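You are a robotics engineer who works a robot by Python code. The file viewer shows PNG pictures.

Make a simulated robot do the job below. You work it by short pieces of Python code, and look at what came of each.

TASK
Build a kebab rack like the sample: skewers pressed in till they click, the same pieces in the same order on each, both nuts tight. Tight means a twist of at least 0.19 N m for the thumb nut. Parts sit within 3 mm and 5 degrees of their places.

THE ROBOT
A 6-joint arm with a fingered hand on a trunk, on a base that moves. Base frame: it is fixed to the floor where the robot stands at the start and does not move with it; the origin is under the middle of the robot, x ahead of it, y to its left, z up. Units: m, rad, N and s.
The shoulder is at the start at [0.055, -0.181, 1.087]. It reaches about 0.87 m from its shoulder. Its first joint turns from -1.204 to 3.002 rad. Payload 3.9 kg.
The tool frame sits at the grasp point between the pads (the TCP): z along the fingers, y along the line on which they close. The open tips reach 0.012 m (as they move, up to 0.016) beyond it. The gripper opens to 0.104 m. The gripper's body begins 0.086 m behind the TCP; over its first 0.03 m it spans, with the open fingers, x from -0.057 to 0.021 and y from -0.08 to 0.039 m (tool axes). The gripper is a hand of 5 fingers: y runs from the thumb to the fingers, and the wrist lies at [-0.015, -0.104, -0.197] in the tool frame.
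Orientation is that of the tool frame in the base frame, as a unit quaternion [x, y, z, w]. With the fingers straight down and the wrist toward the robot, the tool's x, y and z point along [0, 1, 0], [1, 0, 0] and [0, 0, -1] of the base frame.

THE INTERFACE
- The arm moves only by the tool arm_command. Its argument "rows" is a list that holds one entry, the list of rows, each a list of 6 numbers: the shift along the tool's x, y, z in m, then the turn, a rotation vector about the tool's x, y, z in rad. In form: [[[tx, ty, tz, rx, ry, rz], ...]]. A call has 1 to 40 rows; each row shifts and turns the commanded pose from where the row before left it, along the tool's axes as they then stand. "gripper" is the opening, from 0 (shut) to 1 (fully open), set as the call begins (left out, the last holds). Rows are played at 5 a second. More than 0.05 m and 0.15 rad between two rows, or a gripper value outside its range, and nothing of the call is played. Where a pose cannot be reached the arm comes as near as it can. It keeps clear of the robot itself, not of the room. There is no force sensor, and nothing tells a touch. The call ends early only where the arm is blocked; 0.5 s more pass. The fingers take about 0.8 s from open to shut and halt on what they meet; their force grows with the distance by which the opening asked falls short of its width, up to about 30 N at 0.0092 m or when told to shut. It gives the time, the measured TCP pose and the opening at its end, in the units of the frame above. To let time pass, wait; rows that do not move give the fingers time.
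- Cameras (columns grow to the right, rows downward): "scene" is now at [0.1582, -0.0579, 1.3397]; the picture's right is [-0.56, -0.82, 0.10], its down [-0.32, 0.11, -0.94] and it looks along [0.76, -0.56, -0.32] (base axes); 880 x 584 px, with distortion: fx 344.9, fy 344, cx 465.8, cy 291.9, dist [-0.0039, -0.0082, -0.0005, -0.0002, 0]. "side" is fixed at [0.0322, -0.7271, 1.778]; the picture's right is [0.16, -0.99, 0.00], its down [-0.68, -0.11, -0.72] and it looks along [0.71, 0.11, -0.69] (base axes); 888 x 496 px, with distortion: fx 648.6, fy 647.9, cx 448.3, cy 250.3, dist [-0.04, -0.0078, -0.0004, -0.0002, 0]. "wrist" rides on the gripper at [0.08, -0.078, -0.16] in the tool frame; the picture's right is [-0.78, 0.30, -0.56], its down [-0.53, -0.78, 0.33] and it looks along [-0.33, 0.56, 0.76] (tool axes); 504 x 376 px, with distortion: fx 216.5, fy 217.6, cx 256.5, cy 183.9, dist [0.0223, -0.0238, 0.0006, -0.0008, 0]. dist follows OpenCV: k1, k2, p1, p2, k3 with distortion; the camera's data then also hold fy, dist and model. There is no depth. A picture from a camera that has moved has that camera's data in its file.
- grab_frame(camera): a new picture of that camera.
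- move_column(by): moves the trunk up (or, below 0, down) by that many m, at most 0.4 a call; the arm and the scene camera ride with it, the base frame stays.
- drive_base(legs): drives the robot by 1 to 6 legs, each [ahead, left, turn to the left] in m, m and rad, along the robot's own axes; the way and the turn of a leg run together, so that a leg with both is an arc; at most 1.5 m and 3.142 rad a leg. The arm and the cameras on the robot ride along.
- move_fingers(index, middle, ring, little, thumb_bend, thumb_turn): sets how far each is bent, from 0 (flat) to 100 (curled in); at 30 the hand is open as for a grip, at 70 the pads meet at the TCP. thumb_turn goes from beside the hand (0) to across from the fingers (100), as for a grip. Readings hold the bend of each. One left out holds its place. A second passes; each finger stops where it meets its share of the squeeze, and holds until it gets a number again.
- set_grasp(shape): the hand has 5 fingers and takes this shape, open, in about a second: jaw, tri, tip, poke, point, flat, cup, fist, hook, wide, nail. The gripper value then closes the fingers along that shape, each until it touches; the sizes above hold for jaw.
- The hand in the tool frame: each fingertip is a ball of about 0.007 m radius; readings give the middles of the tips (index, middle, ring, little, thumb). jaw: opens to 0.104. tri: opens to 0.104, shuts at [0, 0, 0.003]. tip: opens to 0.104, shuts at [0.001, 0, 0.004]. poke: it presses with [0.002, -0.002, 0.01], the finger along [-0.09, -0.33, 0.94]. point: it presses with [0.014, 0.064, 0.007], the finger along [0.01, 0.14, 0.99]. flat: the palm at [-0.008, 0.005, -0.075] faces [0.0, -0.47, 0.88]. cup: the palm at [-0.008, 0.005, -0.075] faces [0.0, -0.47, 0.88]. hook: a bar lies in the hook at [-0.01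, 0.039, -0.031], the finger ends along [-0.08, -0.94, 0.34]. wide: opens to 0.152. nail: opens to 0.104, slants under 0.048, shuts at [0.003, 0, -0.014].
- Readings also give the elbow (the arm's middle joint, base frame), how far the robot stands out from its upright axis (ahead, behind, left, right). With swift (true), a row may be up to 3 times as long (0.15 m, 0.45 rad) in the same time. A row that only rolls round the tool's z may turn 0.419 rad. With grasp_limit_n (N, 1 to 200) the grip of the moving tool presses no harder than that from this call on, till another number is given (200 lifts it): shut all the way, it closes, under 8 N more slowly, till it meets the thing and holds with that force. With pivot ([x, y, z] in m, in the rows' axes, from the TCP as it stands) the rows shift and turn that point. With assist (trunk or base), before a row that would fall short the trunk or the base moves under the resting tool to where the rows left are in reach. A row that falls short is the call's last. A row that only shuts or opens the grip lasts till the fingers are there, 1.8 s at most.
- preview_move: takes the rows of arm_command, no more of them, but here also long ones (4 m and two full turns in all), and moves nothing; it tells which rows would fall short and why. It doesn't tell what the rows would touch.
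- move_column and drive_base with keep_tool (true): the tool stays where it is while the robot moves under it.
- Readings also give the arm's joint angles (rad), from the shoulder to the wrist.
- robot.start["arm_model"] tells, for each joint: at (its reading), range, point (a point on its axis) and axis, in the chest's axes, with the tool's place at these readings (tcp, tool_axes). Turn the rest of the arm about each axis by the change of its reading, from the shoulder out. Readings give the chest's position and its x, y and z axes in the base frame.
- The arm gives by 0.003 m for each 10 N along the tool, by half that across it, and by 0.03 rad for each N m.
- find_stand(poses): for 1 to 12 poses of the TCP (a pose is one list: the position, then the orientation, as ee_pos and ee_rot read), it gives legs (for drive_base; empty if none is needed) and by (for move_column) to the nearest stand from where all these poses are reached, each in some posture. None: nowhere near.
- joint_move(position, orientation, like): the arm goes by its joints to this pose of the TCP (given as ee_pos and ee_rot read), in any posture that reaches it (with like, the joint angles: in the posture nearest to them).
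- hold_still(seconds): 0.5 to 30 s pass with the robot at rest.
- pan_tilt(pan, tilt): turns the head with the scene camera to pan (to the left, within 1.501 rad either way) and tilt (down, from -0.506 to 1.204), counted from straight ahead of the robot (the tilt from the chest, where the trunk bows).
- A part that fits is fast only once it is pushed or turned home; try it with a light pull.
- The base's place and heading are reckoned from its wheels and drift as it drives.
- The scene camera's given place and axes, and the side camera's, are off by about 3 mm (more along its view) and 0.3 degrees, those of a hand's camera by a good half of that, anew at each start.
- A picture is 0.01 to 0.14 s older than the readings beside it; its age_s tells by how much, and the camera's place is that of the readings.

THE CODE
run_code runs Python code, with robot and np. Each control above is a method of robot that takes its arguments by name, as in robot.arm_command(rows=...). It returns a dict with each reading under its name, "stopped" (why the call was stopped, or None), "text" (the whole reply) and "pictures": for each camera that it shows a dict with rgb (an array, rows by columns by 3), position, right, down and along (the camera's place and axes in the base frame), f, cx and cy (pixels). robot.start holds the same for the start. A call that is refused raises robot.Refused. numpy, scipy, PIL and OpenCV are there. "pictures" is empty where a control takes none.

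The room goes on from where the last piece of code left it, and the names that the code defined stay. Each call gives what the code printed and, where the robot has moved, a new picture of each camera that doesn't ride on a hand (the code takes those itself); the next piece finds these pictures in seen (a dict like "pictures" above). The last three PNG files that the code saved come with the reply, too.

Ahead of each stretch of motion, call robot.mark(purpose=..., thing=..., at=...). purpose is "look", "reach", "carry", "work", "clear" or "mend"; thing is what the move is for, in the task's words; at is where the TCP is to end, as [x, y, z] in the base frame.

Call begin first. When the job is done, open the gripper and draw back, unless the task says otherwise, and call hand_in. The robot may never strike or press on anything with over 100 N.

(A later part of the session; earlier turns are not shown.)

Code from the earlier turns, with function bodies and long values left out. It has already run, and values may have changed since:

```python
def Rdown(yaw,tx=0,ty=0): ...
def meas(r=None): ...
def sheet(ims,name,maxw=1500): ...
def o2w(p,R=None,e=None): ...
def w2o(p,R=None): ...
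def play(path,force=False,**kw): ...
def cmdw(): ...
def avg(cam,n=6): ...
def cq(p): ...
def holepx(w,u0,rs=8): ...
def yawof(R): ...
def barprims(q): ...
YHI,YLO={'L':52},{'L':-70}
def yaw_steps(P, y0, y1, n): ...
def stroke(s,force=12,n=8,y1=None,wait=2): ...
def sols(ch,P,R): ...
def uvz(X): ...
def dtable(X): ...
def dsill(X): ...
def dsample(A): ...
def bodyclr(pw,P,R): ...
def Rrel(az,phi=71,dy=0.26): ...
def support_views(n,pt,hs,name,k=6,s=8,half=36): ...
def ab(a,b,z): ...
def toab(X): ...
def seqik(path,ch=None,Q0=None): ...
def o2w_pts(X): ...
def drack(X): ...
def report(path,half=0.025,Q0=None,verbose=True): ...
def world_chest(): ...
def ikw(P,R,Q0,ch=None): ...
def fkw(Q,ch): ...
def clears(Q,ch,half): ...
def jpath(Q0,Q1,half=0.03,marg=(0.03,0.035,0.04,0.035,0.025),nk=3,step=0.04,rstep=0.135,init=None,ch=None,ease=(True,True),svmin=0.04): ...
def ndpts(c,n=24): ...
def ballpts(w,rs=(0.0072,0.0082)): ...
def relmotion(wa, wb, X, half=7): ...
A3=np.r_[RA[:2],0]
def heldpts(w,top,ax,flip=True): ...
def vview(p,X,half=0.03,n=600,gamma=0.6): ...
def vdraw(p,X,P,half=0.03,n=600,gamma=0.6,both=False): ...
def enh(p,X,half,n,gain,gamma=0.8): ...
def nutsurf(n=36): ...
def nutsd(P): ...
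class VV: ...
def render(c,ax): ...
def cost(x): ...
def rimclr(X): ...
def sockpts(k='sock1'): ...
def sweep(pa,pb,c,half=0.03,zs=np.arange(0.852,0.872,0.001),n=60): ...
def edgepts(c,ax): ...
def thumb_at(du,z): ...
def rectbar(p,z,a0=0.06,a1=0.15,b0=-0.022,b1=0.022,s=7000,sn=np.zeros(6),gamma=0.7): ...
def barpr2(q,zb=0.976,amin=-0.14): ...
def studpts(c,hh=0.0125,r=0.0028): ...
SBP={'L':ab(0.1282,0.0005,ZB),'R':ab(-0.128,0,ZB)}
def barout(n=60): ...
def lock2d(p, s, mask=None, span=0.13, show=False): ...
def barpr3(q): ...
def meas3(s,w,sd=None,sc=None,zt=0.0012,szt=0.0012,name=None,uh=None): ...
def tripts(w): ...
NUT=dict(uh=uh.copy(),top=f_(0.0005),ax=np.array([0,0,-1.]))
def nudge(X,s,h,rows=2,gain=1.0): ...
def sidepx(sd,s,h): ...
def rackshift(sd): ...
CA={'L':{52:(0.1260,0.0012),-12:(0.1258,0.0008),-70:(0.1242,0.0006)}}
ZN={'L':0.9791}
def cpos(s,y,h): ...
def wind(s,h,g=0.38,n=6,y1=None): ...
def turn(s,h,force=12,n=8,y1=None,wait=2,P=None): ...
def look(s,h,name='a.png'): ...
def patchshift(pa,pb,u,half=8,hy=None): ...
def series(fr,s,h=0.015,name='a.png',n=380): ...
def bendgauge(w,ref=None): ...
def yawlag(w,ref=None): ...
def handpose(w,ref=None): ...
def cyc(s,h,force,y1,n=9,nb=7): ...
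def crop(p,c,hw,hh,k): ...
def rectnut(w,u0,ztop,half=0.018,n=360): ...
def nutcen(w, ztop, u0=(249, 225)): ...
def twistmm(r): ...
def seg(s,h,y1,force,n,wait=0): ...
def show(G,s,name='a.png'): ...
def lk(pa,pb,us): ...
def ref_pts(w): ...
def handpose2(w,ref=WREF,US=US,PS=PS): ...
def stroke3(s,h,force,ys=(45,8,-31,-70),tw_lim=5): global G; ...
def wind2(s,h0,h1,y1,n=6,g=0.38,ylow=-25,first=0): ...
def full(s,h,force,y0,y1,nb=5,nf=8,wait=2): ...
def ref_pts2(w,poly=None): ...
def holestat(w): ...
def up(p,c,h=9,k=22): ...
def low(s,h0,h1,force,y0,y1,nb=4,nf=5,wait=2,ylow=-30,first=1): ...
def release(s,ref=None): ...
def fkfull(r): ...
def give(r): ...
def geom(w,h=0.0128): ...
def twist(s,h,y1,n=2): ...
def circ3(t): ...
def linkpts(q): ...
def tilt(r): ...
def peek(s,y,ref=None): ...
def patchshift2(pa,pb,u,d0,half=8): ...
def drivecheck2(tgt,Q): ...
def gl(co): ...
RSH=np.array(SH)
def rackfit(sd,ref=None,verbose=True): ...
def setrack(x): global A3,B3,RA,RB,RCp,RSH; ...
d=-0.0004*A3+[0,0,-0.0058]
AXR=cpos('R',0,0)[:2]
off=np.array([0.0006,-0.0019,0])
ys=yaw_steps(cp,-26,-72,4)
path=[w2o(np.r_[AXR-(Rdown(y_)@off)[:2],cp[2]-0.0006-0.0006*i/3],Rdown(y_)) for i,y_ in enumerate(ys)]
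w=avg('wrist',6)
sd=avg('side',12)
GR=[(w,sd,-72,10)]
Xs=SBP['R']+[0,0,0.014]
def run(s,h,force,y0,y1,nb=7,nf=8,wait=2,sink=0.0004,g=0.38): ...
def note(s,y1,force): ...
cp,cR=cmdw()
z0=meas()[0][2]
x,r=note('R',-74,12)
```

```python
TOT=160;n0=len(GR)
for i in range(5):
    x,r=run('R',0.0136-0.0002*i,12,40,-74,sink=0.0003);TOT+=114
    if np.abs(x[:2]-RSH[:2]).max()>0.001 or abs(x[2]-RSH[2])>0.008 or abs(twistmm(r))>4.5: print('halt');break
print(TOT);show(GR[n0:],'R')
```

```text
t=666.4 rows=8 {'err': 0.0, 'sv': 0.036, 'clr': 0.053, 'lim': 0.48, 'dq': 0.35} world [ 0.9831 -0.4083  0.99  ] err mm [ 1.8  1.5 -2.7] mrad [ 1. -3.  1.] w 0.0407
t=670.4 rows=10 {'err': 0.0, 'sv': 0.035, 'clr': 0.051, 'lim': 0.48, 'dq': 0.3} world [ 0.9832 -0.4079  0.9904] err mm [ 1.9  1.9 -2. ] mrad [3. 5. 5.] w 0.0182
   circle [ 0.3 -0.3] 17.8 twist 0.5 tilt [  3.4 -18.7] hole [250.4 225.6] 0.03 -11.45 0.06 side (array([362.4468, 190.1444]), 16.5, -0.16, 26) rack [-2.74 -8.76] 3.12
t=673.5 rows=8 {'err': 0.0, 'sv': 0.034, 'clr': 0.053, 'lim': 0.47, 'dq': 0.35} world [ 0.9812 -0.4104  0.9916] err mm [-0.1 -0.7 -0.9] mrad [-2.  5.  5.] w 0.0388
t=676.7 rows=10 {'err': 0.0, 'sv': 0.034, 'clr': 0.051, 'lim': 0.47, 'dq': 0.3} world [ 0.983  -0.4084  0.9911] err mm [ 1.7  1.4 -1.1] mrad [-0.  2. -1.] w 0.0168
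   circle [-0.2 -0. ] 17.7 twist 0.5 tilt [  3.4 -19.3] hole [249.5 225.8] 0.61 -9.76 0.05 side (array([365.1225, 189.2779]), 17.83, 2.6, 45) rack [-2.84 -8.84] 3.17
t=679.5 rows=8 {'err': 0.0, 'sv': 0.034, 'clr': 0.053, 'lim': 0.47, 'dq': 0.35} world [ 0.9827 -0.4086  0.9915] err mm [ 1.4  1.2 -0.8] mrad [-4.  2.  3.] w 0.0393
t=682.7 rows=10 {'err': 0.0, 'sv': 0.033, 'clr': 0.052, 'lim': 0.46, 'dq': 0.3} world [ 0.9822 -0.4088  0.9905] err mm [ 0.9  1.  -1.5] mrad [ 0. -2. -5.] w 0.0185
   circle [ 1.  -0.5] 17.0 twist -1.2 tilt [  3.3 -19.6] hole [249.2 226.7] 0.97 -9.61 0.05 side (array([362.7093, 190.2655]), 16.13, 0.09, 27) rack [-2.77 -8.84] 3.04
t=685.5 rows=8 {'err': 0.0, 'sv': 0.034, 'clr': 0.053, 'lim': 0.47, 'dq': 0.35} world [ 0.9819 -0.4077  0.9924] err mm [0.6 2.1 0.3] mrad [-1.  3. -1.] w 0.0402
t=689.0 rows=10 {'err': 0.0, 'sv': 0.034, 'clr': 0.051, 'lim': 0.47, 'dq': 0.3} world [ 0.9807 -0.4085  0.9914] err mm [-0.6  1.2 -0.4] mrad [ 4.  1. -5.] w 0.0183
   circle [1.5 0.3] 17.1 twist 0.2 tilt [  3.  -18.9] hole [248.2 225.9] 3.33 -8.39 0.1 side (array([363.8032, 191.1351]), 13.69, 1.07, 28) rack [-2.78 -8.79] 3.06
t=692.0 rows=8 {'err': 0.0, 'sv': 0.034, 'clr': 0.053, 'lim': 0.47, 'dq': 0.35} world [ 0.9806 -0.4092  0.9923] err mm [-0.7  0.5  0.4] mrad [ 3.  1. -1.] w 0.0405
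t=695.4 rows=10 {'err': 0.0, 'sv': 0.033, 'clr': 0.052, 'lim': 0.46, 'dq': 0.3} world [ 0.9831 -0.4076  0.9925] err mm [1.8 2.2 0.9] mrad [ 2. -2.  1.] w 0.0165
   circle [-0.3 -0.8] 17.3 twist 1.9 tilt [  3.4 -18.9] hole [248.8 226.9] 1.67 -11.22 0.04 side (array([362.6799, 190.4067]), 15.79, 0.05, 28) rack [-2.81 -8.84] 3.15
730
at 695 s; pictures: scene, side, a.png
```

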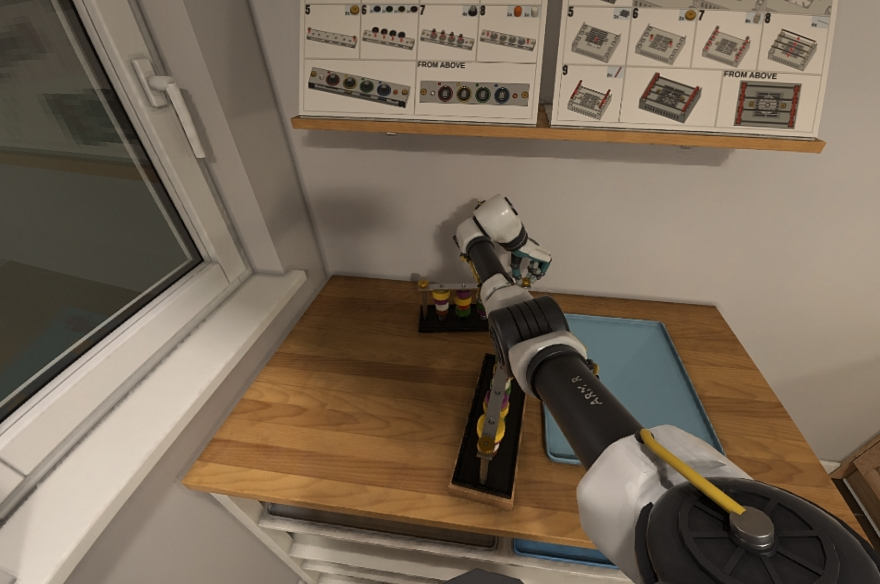

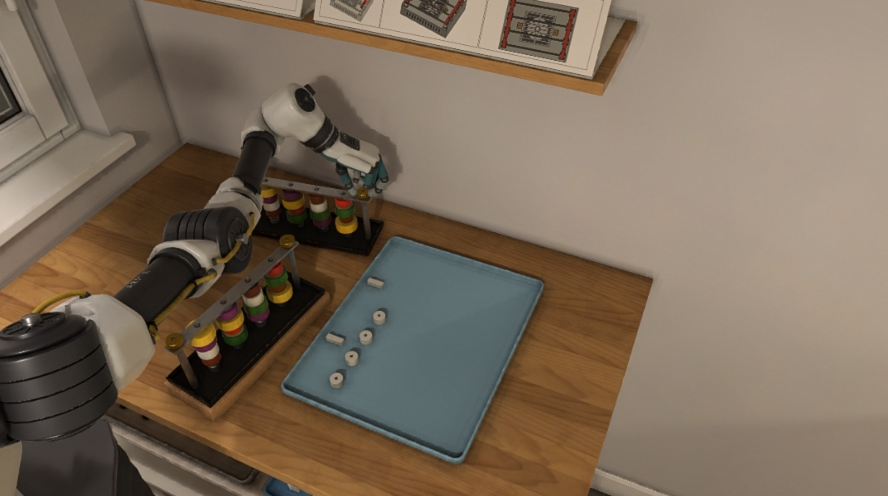

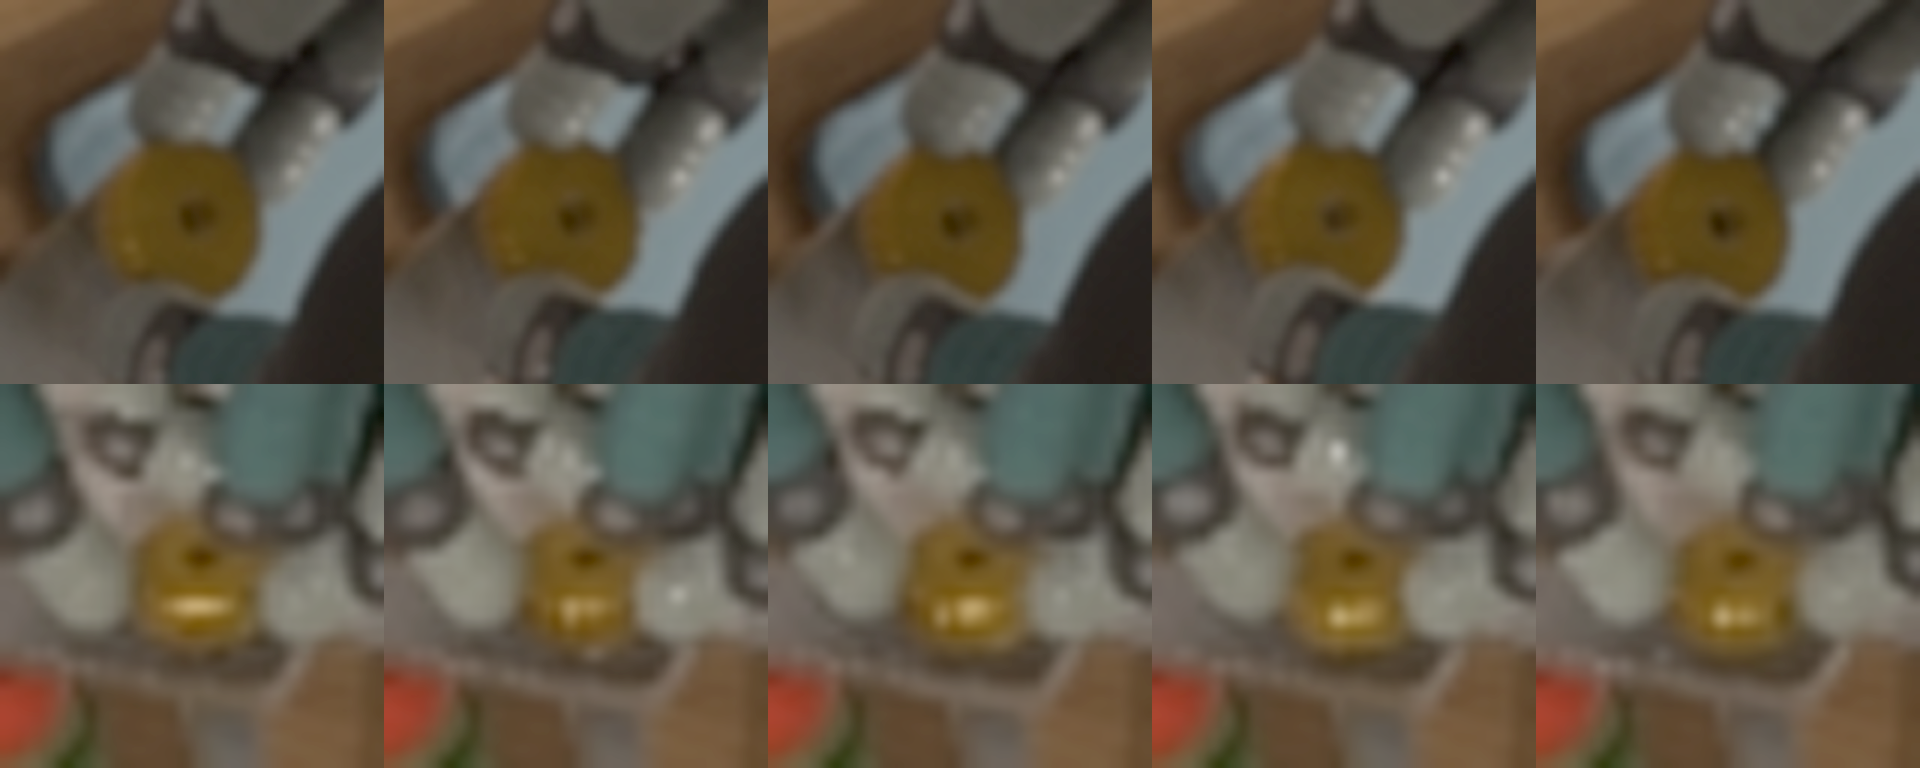

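```python
n0=len(GR);ZN['R']=0.9791-0.0018
for i in range(5):
    x,r=run('R',0.0125,13,40,-74,sink=0.0002);TOT+=114
    ez=r['ee_pos'][2]-0.9898
    if abs(ez)>0.0008: ZN['R']-=np.clip(0.6*ez,-0.0008,0.0008)
    if np.abs(x[:2]-RSH[:2]).max()>0.001 or abs(x[2]-RSH[2])>0.008 or abs(twistmm(r))>4.5: print('halt');break
print(TOT,ZN);show(GR[n0:],'R')
```

```text
t=698.3 rows=8 {'err': 0.0, 'sv': 0.035, 'clr': 0.051, 'lim': 0.49, 'dq': 0.35} world [ 0.982  -0.4083  0.9896] err mm [ 0.7  1.5 -0.2] mrad [2. 4. 7.] w 0.04
t=701.4 rows=10 {'err': 0.0, 'sv': 0.034, 'clr': 0.05, 'lim': 0.46, 'dq': 0.3} world [ 0.9816 -0.4085  0.9897] err mm [0.3 1.3 0.1] mrad [-1. -4. -3.] w 0.0179
   circle [-0.6  0.2] 17.1 twist -0.8 tilt [  3.  -18.6] hole [248.9 225.3] 4.41 -9.54 0.14 side (array([366.0553, 189.7527]), 16.4, 3.47, 37) rack [-2.87 -8.83] 3.08
t=704.4 rows=8 {'err': 0.0, 'sv': 0.033, 'clr': 0.052, 'lim': 0.46, 'dq': 0.35} world [ 0.9817 -0.4083  0.9901] err mm [0.4 1.5 0.3] mrad [-2. -4.  4.] w 0.0397
t=707.6 rows=10 {'err': 0.0, 'sv': 0.034, 'clr': 0.05, 'lim': 0.47, 'dq': 0.3} world [ 0.9828 -0.4093  0.9913] err mm [1.5 0.5 1.7] mrad [ 4.  1. -1.] w 0.0172
   circle [-1.3 -0.4] 18.3 twist 0.9 tilt [  3.2 -19.1] hole [248.9 226.6] 4.84 -10.04 0.22 side (array([362.3516, 190.4774]), 15.72, -0.29, 24) rack [-2.8  -8.81] 3.07
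t=710.5 rows=8 {'err': 0.0, 'sv': 0.036, 'clr': 0.051, 'lim': 0.49, 'dq': 0.35} world [ 0.9835 -0.4084  0.989 ] err mm [2.2 1.4 0. ] mrad [0. 0. 1.] w 0.0398
t=714.0 rows=10 {'err': 0.0, 'sv': 0.034, 'clr': 0.049, 'lim': 0.46, 'dq': 0.3} world [ 0.9813 -0.4081  0.9892] err mm [0.  1.6 0.4] mrad [-4. -3.  1.] w 0.0163
   circle [1.2 0.3] 17.3 twist 0.1 tilt [  2.8 -19.1] hole [249.1 225.2] 7.58 -8.39 0.34 side (array([366.3835, 189.8038]), 16.18, 3.79, 33) rack [-2.79 -8.81] 3.1
t=716.9 rows=8 {'err': 0.0, 'sv': 0.033, 'clr': 0.052, 'lim': 0.45, 'dq': 0.35} world [ 0.9831 -0.4073  0.992 ] err mm [1.8 2.5 3. ] mrad [ 4.  5. -1.] w 0.0406
t=720.4 rows=10 {'err': 0.0, 'sv': 0.032, 'clr': 0.05, 'lim': 0.45, 'dq': 0.31} world [ 0.983  -0.4077  0.9915] err mm [1.7 2.1 2.7] mrad [ 0.  0. -3.] w 0.0188
   circle [-1.1 -0. ] 18.2 twist 1.0 tilt [  3.1 -19.3] hole [249.  226.3] 10.58 -6.97 0.52 side (array([365.9275, 189.3713]), 17.37, 3.39, 24) rack [-2.81 -8.81] 3.1
t=723.2 rows=8 {'err': 0.0, 'sv': 0.034, 'clr': 0.051, 'lim': 0.47, 'dq': 0.35} world [ 0.9826 -0.408   0.9888] err mm [1.3 1.8 0.6] mrad [3. 3. 1.] w 0.0409
t=726.7 rows=10 {'err': 0.0, 'sv': 0.032, 'clr': 0.049, 'lim': 0.45, 'dq': 0.3} world [ 0.981  -0.4088  0.9883] err mm [-0.3  0.9  0.3] mrad [1. 4. 3.] w 0.0184
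   circle [ 0.4 -0.4] 17.6 twist 0.3 tilt [  3.3 -18.9] hole [248.2 225.8] 11.64 -4.51 0.6 side (array([366.2622, 189.5504]), 16.83, 3.7, 38) rack [-2.78 -8.84] 3.1
1300 {'L': 0.9791, 'R': np.float64(0.9764999999999999)}
at 727 s; pictures: scene, side, a.png
```

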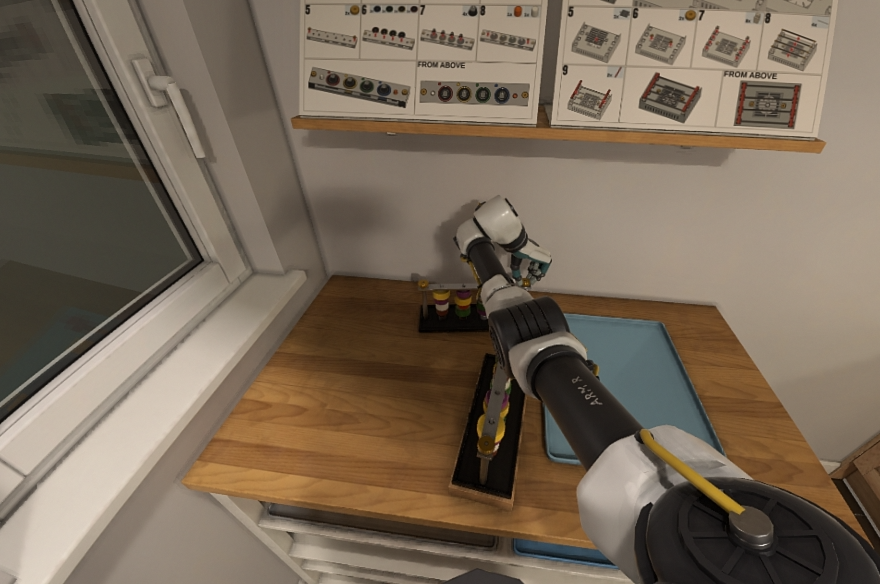

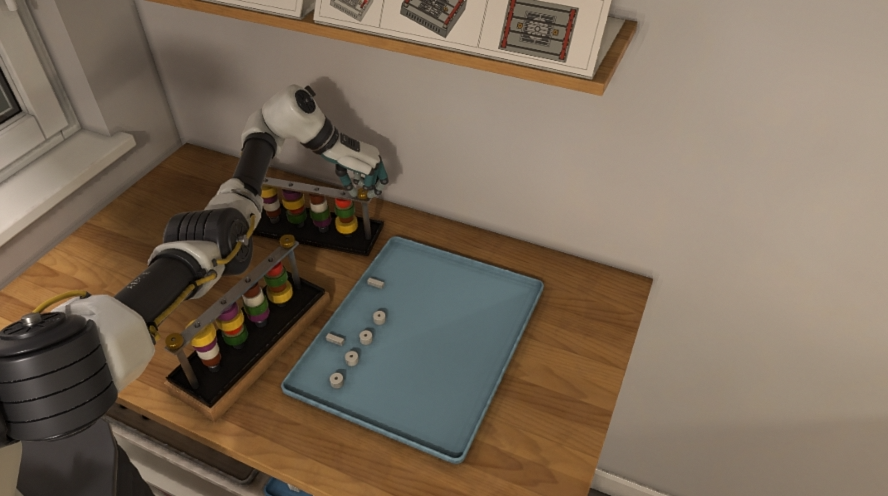

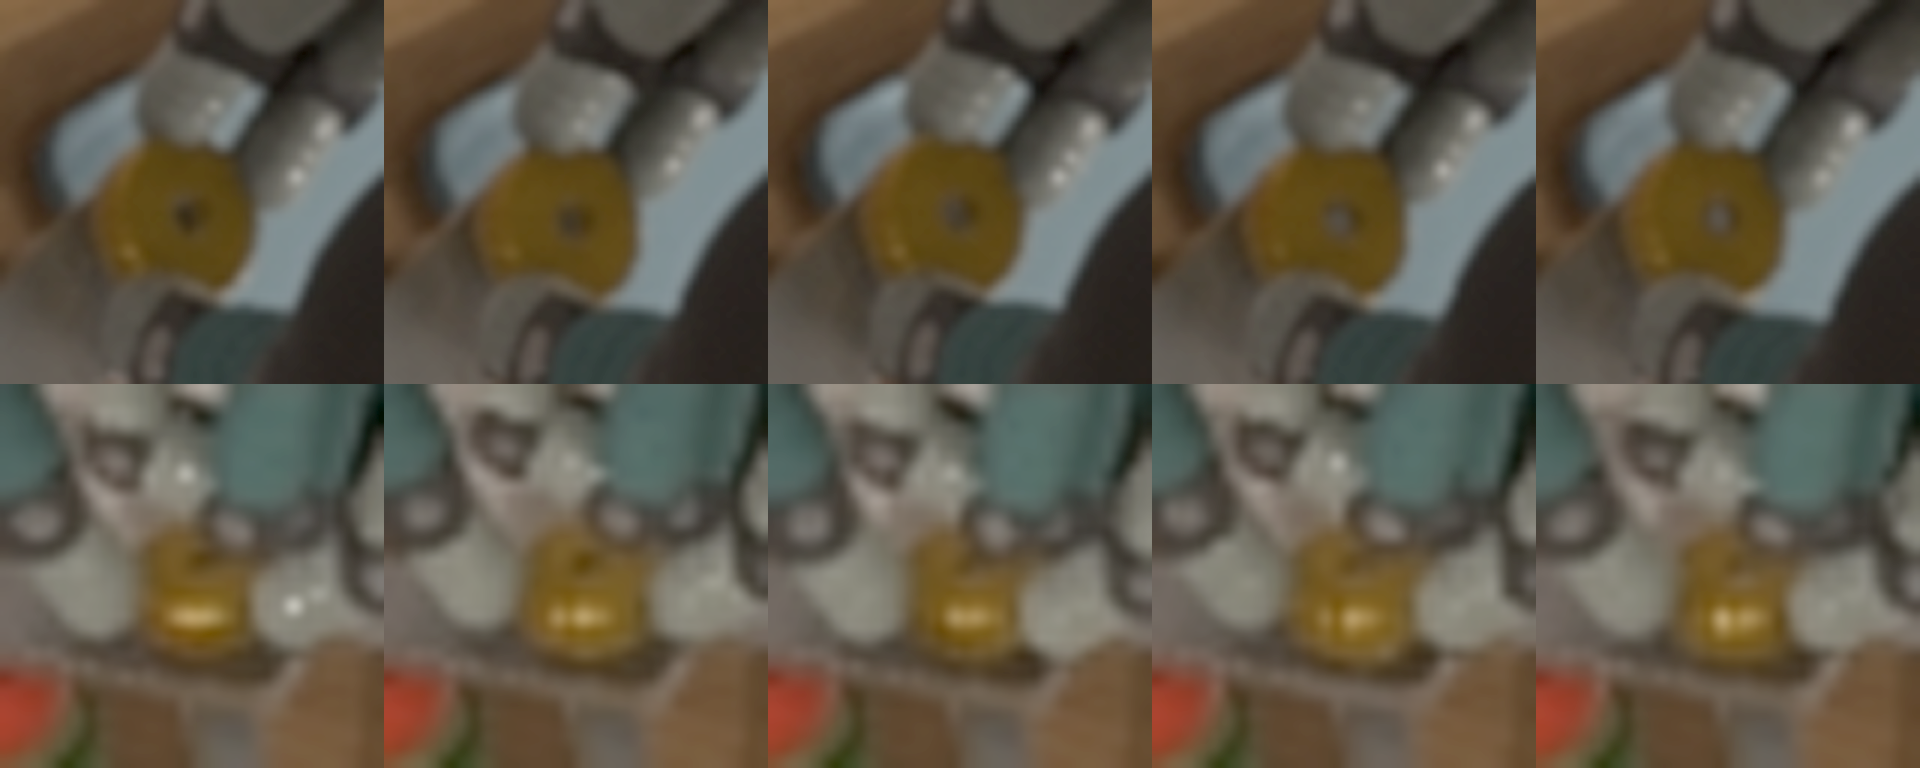

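```python
n0=len(GR)
x,r=run('R',0.0125,13,40,-74,sink=0.0001);TOT+=114
def back(s,h0,h1,y0,nb=6,ylow=-45,first=1):
    cp,cR=cmdw();ys=yaw_steps(cp,yawof(cR),y0,nb);pc=cp.copy();path=[w2o(cp,cR)]*first
    for y_ in ys:
        d=cpos(s,y_,h0 if y_<ylow else h1)-pc;pc=pc+d*min(1,0.00095/max(1e-9,np.linalg.norm(d)));path.append(w2o(pc,Rdown(y_)))
    robot.mark(purpose='work',thing='thumb nut',at=[round(float(a_),4) for a_ in path[-1][0]]);return play(path,gripper=0.38)
def fwd(s,h,y1,force,n=3,wait=0):
    cp,cR=cmdw();y0=yawof(cR);ys=yaw_steps(cp,y0,y1,n) if n>1 else [y1];pc=cpos(s,y0,h)
    path=[w2o(pc,Rdown(y0))]*wait+[w2o(cpos(s,y_,h),Rdown(y_)) for y_ in ys]
    robot.mark(purpose='work',thing='thumb nut',at=[round(float(a_),4) for a_ in path[-1][0]]);play(path,gripper=0,grasp_limit_n=force);x,r=note(s,y1,force);print('   tips',[r['fingertips'][i] for i in(0,1,4)]);return x,r
if abs(twistmm(r))<4:
    rr=back('R',0.0125,0.0093,14,nb=6);w=avg('wrist',5);print(*geom(w),w['read']['ee_pos'],tilt(w['read']))
show(GR[n0-1:],'R')
```

```text
t=729.7 rows=8 {'err': 0.0, 'sv': 0.033, 'clr': 0.051, 'lim': 0.46, 'dq': 0.35} world [ 0.981  -0.4088  0.9911] err mm [-0.3  0.9  2.1] mrad [-0.  4.  8.] w 0.0408
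t=733.1 rows=10 {'err': 0.0, 'sv': 0.034, 'clr': 0.049, 'lim': 0.46, 'dq': 0.3} world [ 0.9809 -0.4084  0.9911] err mm [-0.4  1.3  2.2] mrad [2. 0. 3.] w 0.0187
   circle [ 0.7 -0.3] 17.6 twist 1.0 tilt [  3.5 -18.8] hole [247.7 226.1] 11.95 -3.22 0.61 side (array([366.3192, 189.2462]), 17.56, 3.8, 35) rack [-2.82 -8.78] 3.06
t=736.2 rows=7 {'err': 0.0, 'sv': 0.034, 'clr': 0.05, 'lim': 0.47, 'dq': 0.3} world [ 0.9812 -0.4096  0.9878] err mm [-0.1  0.1  2. ] mrad [ 0. -3. -0.] w 0.0401
nut [0.8 0.3] angles [ 17. -18.   2.] dist [27.6 27.8 28.5] [55.0, 55.0, 95.0, 96.0, 54.0, 100.0] [0.2032, -0.1537, 1.278] [0.9789, -0.4103, 0.9878] [  4.  -18.1]
at 736 s; pictures: scene, side, a.png
```

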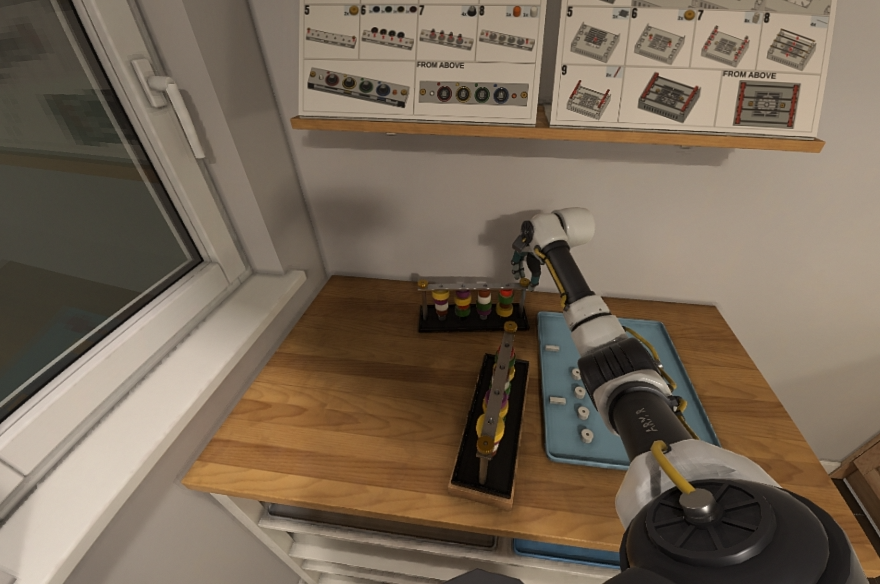

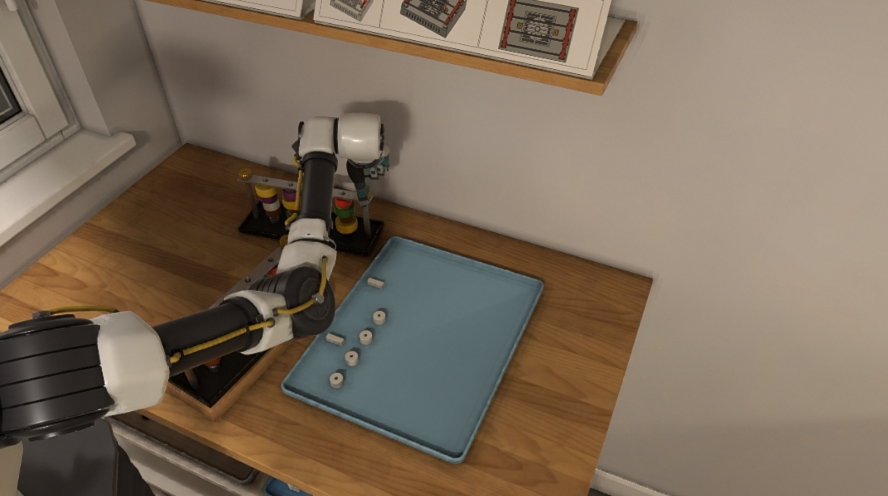

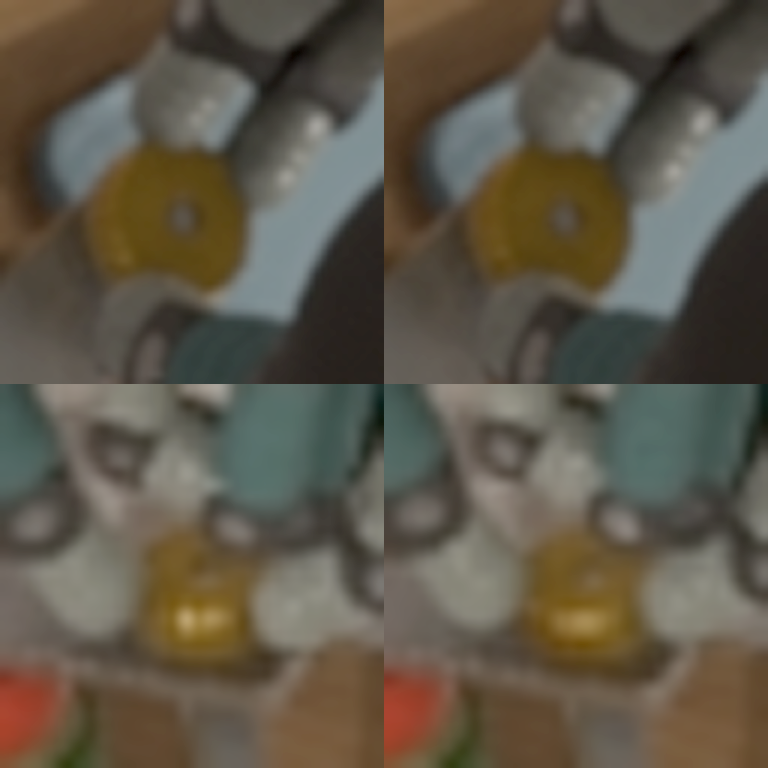

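```python
n0=len(GR);HLOW=0.0084
x,r=fwd('R',HLOW,-16,28,3,2);TOT+=30
if twistmm(r)<3: x,r=fwd('R',HLOW,-46,28,3,0);TOT+=30
show(GR[n0:],'R')
```

```text
t=738.7 rows=5 {'err': 0.0, 'sv': 0.06, 'clr': 0.077, 'lim': 0.68, 'dq': 0.26} world [ 0.9809 -0.4081  0.9866] err mm [-0.4  1.6  1.7] mrad [-3.  0.  3.] w 0.0148
   circle [1.6 1.8] 16.7 twist 2.1 tilt [  4.1 -18.7] hole [251.2 223.5] 11.79 -6.19 0.64 side (array([362.1243, 189.3204]), 18.61, -0.38, 29) rack [-2.79 -8.75] 3.06
   tips [[0.0095, 0.0165, 0.0044], [-0.0088, 0.0149, 0.0044], [-0.0018, -0.0146, 0.0022]]
t=740.0 rows=3 {'err': 0.0, 'sv': 0.068, 'clr': 0.047, 'lim': 0.55, 'dq': 0.21} world [ 0.9809 -0.4077  0.9868] err mm [-0.4  2.   1.9] mrad [ 1. -2.  3.] w 0.0144
   circle [2.1 1.1] 17.1 twist -0.8 tilt [  3.4 -18.4] hole [250.7 224.2] 12.33 -2.31 0.62 side (array([359.5637, 191.3413]), 14.43, -3.16, 12) rack [-3.   -9.43] 3.38
   tips [[0.0095, 0.0165, 0.0044], [-0.0099, 0.0133, 0.0038], [0.0006, -0.016, 0.0032]]
at 740 s; pictures: scene, side, a.png
```

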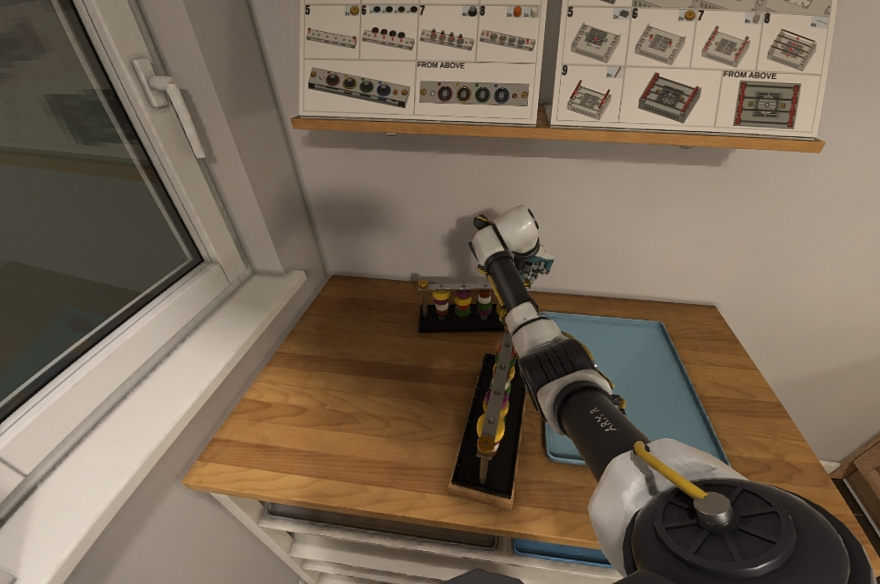

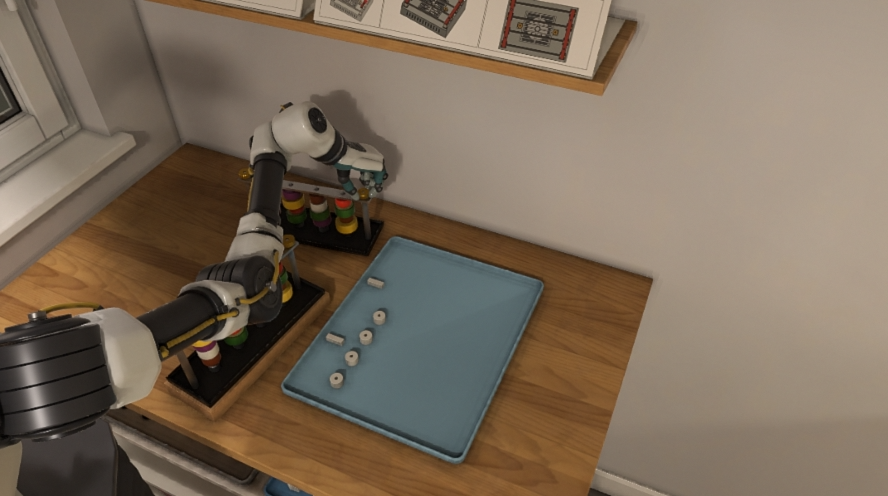

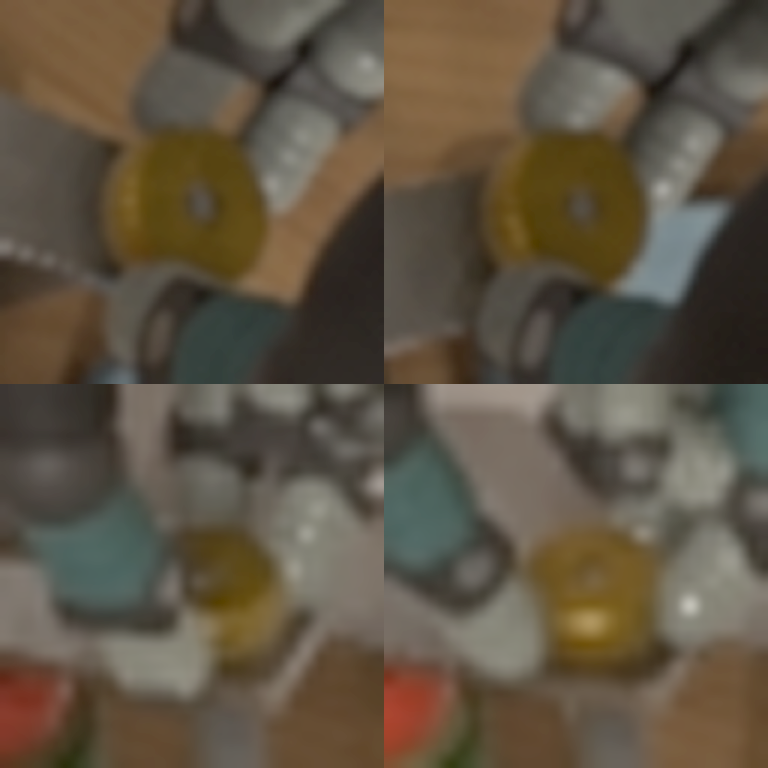

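```python
CA['R']={52:(-0.1306,0.0029),-70:(-0.1306,0.0029)};n0=len(GR)
def firm():
    global TOT
    back('R',HLOW,HLOW,14,nb=4)
    x,r=fwd('R',HLOW,-16,28,3,2);TOT+=30
    if twistmm(r)<3.5: x,r=fwd('R',HLOW,-46,28,3,0);TOT+=30
    return x,r
x,r=firm();print(TOT);show(GR[n0:],'R')
```

```text
t=742.4 rows=5 {'err': 0.0, 'sv': 0.06, 'clr': 0.048, 'lim': 0.56, 'dq': 0.33} world [ 0.9843 -0.4076  0.9868] err mm [2.  1.8 1.9] mrad [-4.  1.  1.] w 0.0399
t=744.9 rows=5 {'err': 0.0, 'sv': 0.061, 'clr': 0.076, 'lim': 0.68, 'dq': 0.26} world [ 0.9839 -0.4072  0.9864] err mm [1.6 2.2 1.5] mrad [-3.  0. -2.] w 0.0146
   circle [-2.4  0.1] 17.1 twist -0.7 tilt [  3.6 -18.9] hole [252.2 226.6] 10.83 -6.69 0.57 side (array([361.1566, 189.1461]), 19.32, -1.32, 34) rack [-2.59 -8.76] 3.03
   tips [[0.0091, 0.0128, 0.0039], [-0.0106, 0.0151, 0.0037], [0.0, -0.0169, 0.0019]]
t=746.0 rows=3 {'err': 0.0, 'sv': 0.067, 'clr': 0.048, 'lim': 0.56, 'dq': 0.21} world [ 0.9843 -0.407   0.9859] err mm [2.  2.4 1. ] mrad [-3. -3.  3.] w 0.0138
   circle [-3.1 -0.9] 16.7 twist 0.9 tilt [  3.6 -20.1] hole [252.9 227.3] 13.44 -2.46 0.62 side (array([359.7144, 191.2465]), 14.62, -3.0, 13) rack [-2.95 -9.3 ] 3.3
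   tips [[0.0074, 0.0121, 0.0023], [-0.0088, 0.0148, 0.0038], [-0.0016, -0.0175, 0.0018]]
1534
at 746 s; pictures: scene, side, a.png
```

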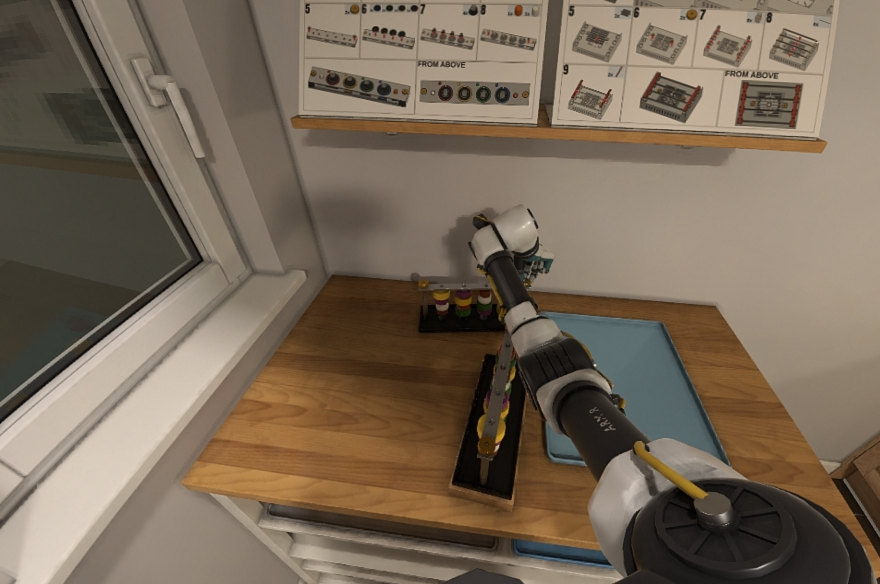

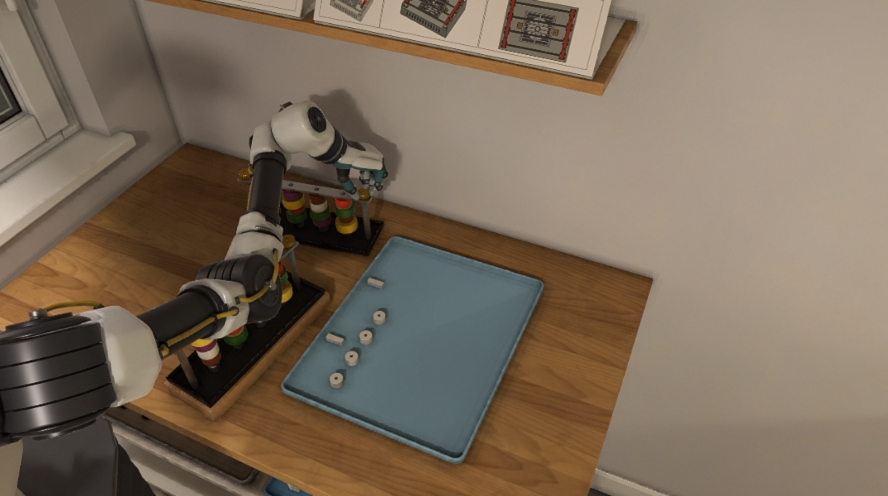

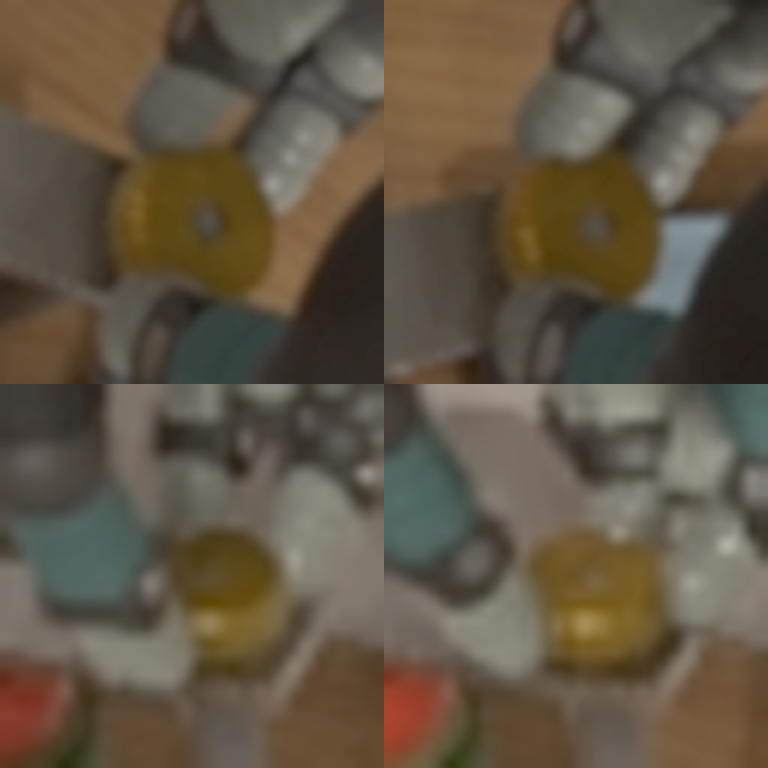

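```python
CA['R']={52:(-0.1315,0.0018),-70:(-0.1315,0.0018)};n0=len(GR)
back('R',HLOW,HLOW,14,nb=4,first=2);w=avg('wrist',5);print(*geom(w),w['read']['ee_pos'],tilt(w['read']))
x,r=fwd('R',HLOW,-10,29,2,2);TOT+=24;show(GR[n0:],'R')
```

```text
t=748.5 rows=6 {'err': 0.0, 'sv': 0.061, 'clr': 0.048, 'lim': 0.56, 'dq': 0.33} world [ 0.9808 -0.4102  0.9861] err mm [-0.3 -0.1  1.2] mrad [-2.  1.  1.] w 0.0387
nut [ 1.2 -0. ] angles [ 16. -21.   1.] dist [27.4 29.1 28.4] [55.0, 54.0, 95.0, 96.0, 55.0, 100.0] [0.2044, -0.1551, 1.2765] [0.9785, -0.4109, 0.9861] [  4.  -18.2]
t=750.8 rows=4 {'err': 0.0, 'sv': 0.061, 'clr': 0.086, 'lim': 0.69, 'dq': 0.25} world [ 0.9824 -0.4093  0.9854] err mm [1.3 0.9 0.5] mrad [-2. -4.  2.] w 0.0123
   circle [ 0.6 -0.3] 16.8 twist 6.6 tilt [  4.4 -18.9] hole [250.6 224.9] 12.98 -7.11 0.68 side (array([363.1719, 191.9088]), 11.99, 0.35, -47) rack [-2.58 -8.9 ] 3.11
   tips [[0.009, 0.0142, 0.0038], [-0.0061, 0.0151, 0.0038], [-0.0051, -0.0161, 0.0018]]
at 751 s; pictures: scene, side, a.png
```

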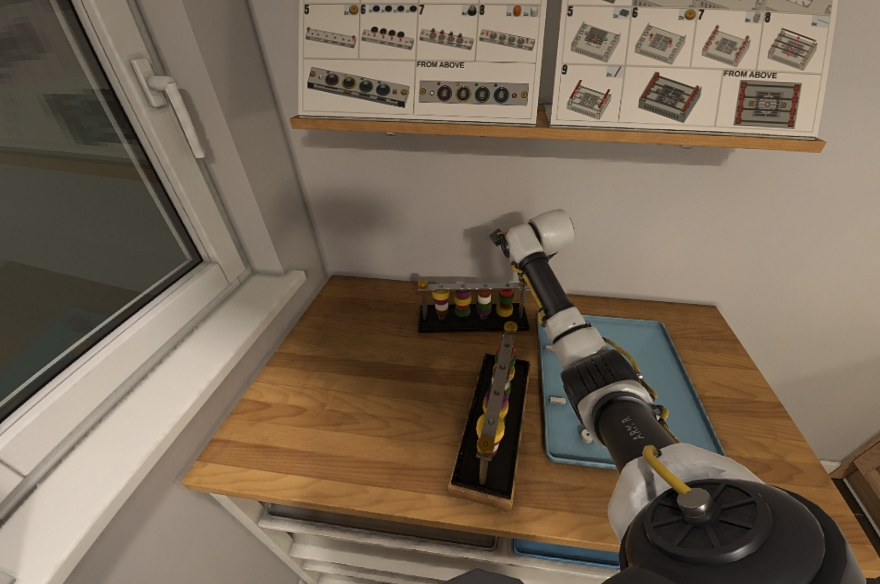

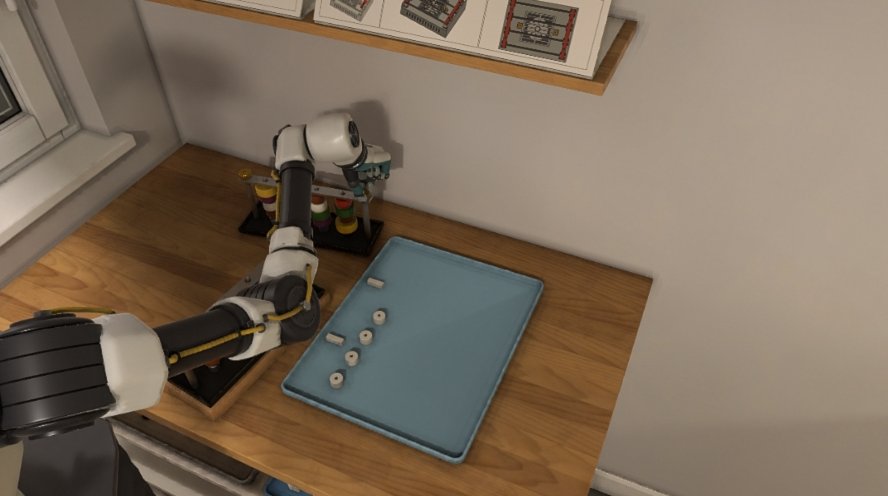

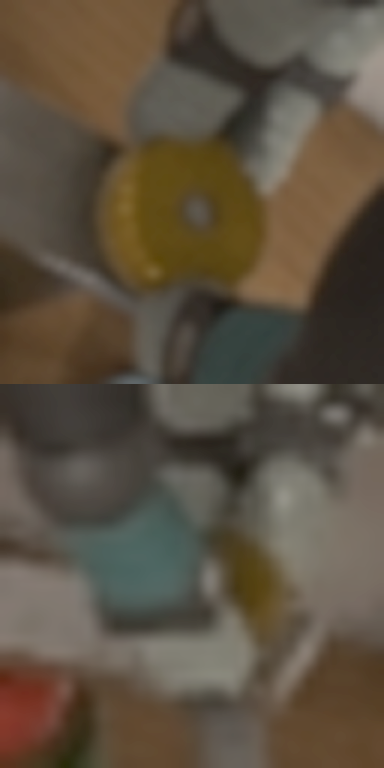

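```python
def more(s,dy,dx):
    cp,cR=cmdw();y0=yawof(cR);path=[]
    for t in(0.5,1): R_=Rdown(y0+dy*t);path.append(w2o(cp+R_[:,0]*dx*t,R_))
    robot.mark(purpose='work',thing='thumb nut',at=[round(float(a_),4) for a_ in path[-1][0]]);play(path);x,r=note(s,round(y0+dy),29);print('   tips',[r['fingertips'][i] for i in(0,1,4)],r['bend'],r['robot x, y, heading']);return x,r
x,r=more('R',-14,-0.0012);show(GR[n0:],'R')
```

```text
t=751.6 rows=2 {'err': 0.0, 'sv': 0.074, 'clr': 0.066, 'lim': 0.64, 'dq': 0.11} world [ 0.9817 -0.4107  0.9864] err mm [1.1 0.6 1.5] mrad [ 2. -3.  8.] w 0.0126
   circle [ 1.5 -0.7] 16.1 twist 3.4 tilt [  3.8 -19. ] hole [249.7 224.6] 12.1 -4.94 0.67 side (array([360.8309, 189.334 ]), 18.95, -1.66, 45) rack [-2.84 -8.78] 3.03
   tips [[0.0066, 0.0146, 0.0039], [-0.0055, 0.0138, 0.004], [-0.0028, -0.0162, 0.002]] [63.0, 64.0, 100.0, 100.0, 62.0, 100.0] [0.2244, -0.1359, 0.455]
at 752 s; pictures: scene, side, a.png
```

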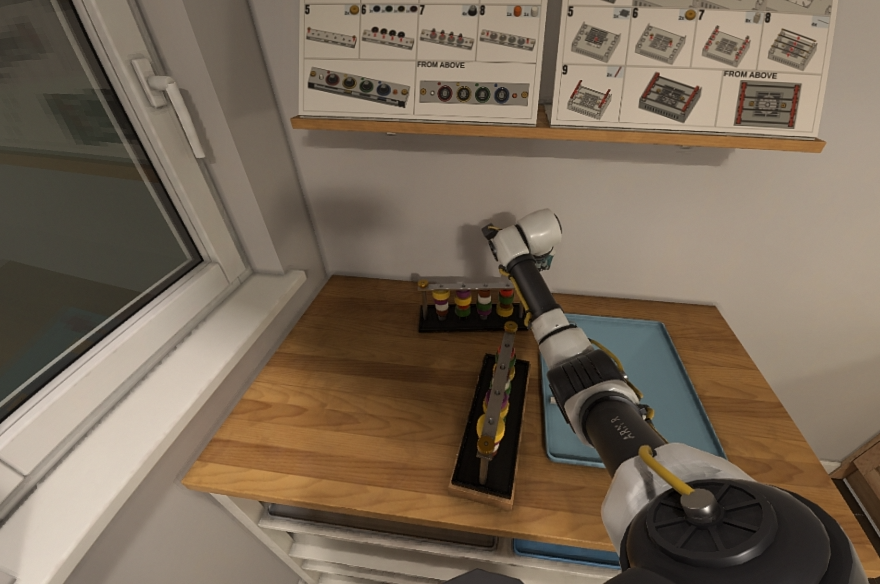

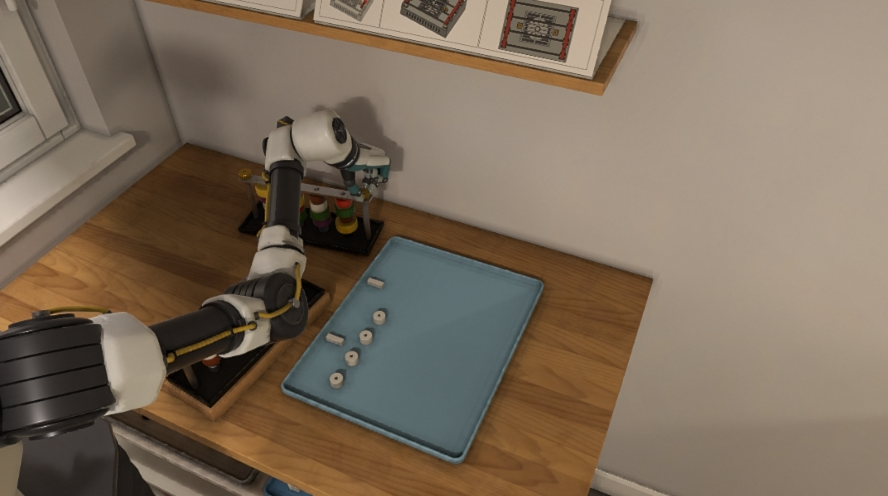

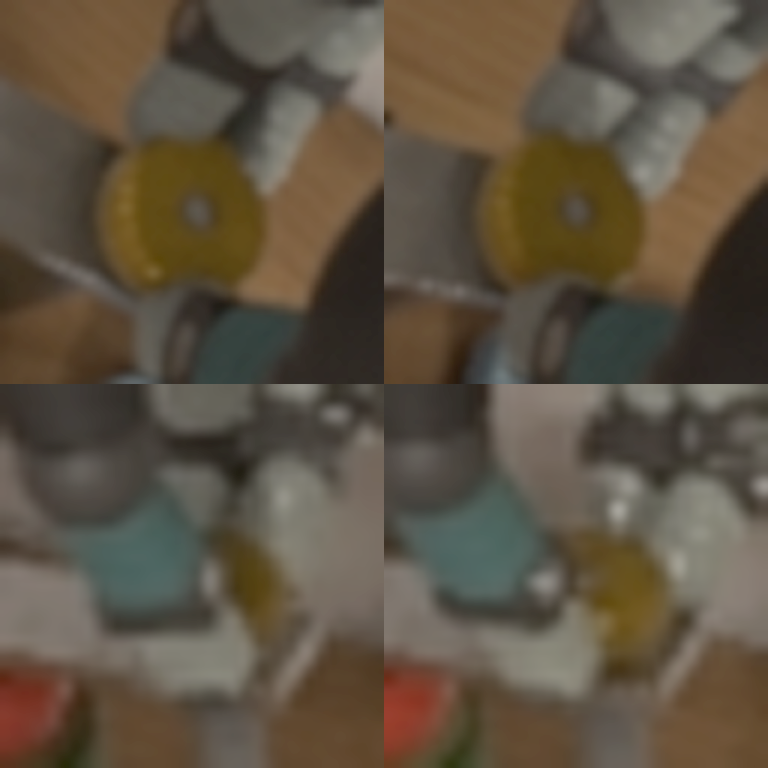

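```python
x,r=more('R',-20,0.0006);show(GR[n0:],'R')
```

```text
t=752.4 rows=2 {'err': 0.0, 'sv': 0.069, 'clr': 0.048, 'lim': 0.56, 'dq': 0.15} world [ 0.9816 -0.4108  0.9865] err mm [0.5 0.  1.6] mrad [ 1. -2. 15.] w 0.0126
   circle [ 1.6 -1.1] 16.5 twist 4.2 tilt [  3.7 -19. ] hole [249.1 225.6] 17.53 -2.33 0.67 side (array([359.0671, 190.468 ]), 16.71, -3.55, 15) rack [-3.   -9.66] 3.52
   tips [[0.0066, 0.0146, 0.0039], [-0.0055, 0.0138, 0.004], [-0.0037, -0.0168, 0.0025]] [64.0, 64.0, 100.0, 100.0, 62.0, 100.0] [0.2244, -0.1359, 0.455]
at 752 s; pictures: scene, side, a.png
```

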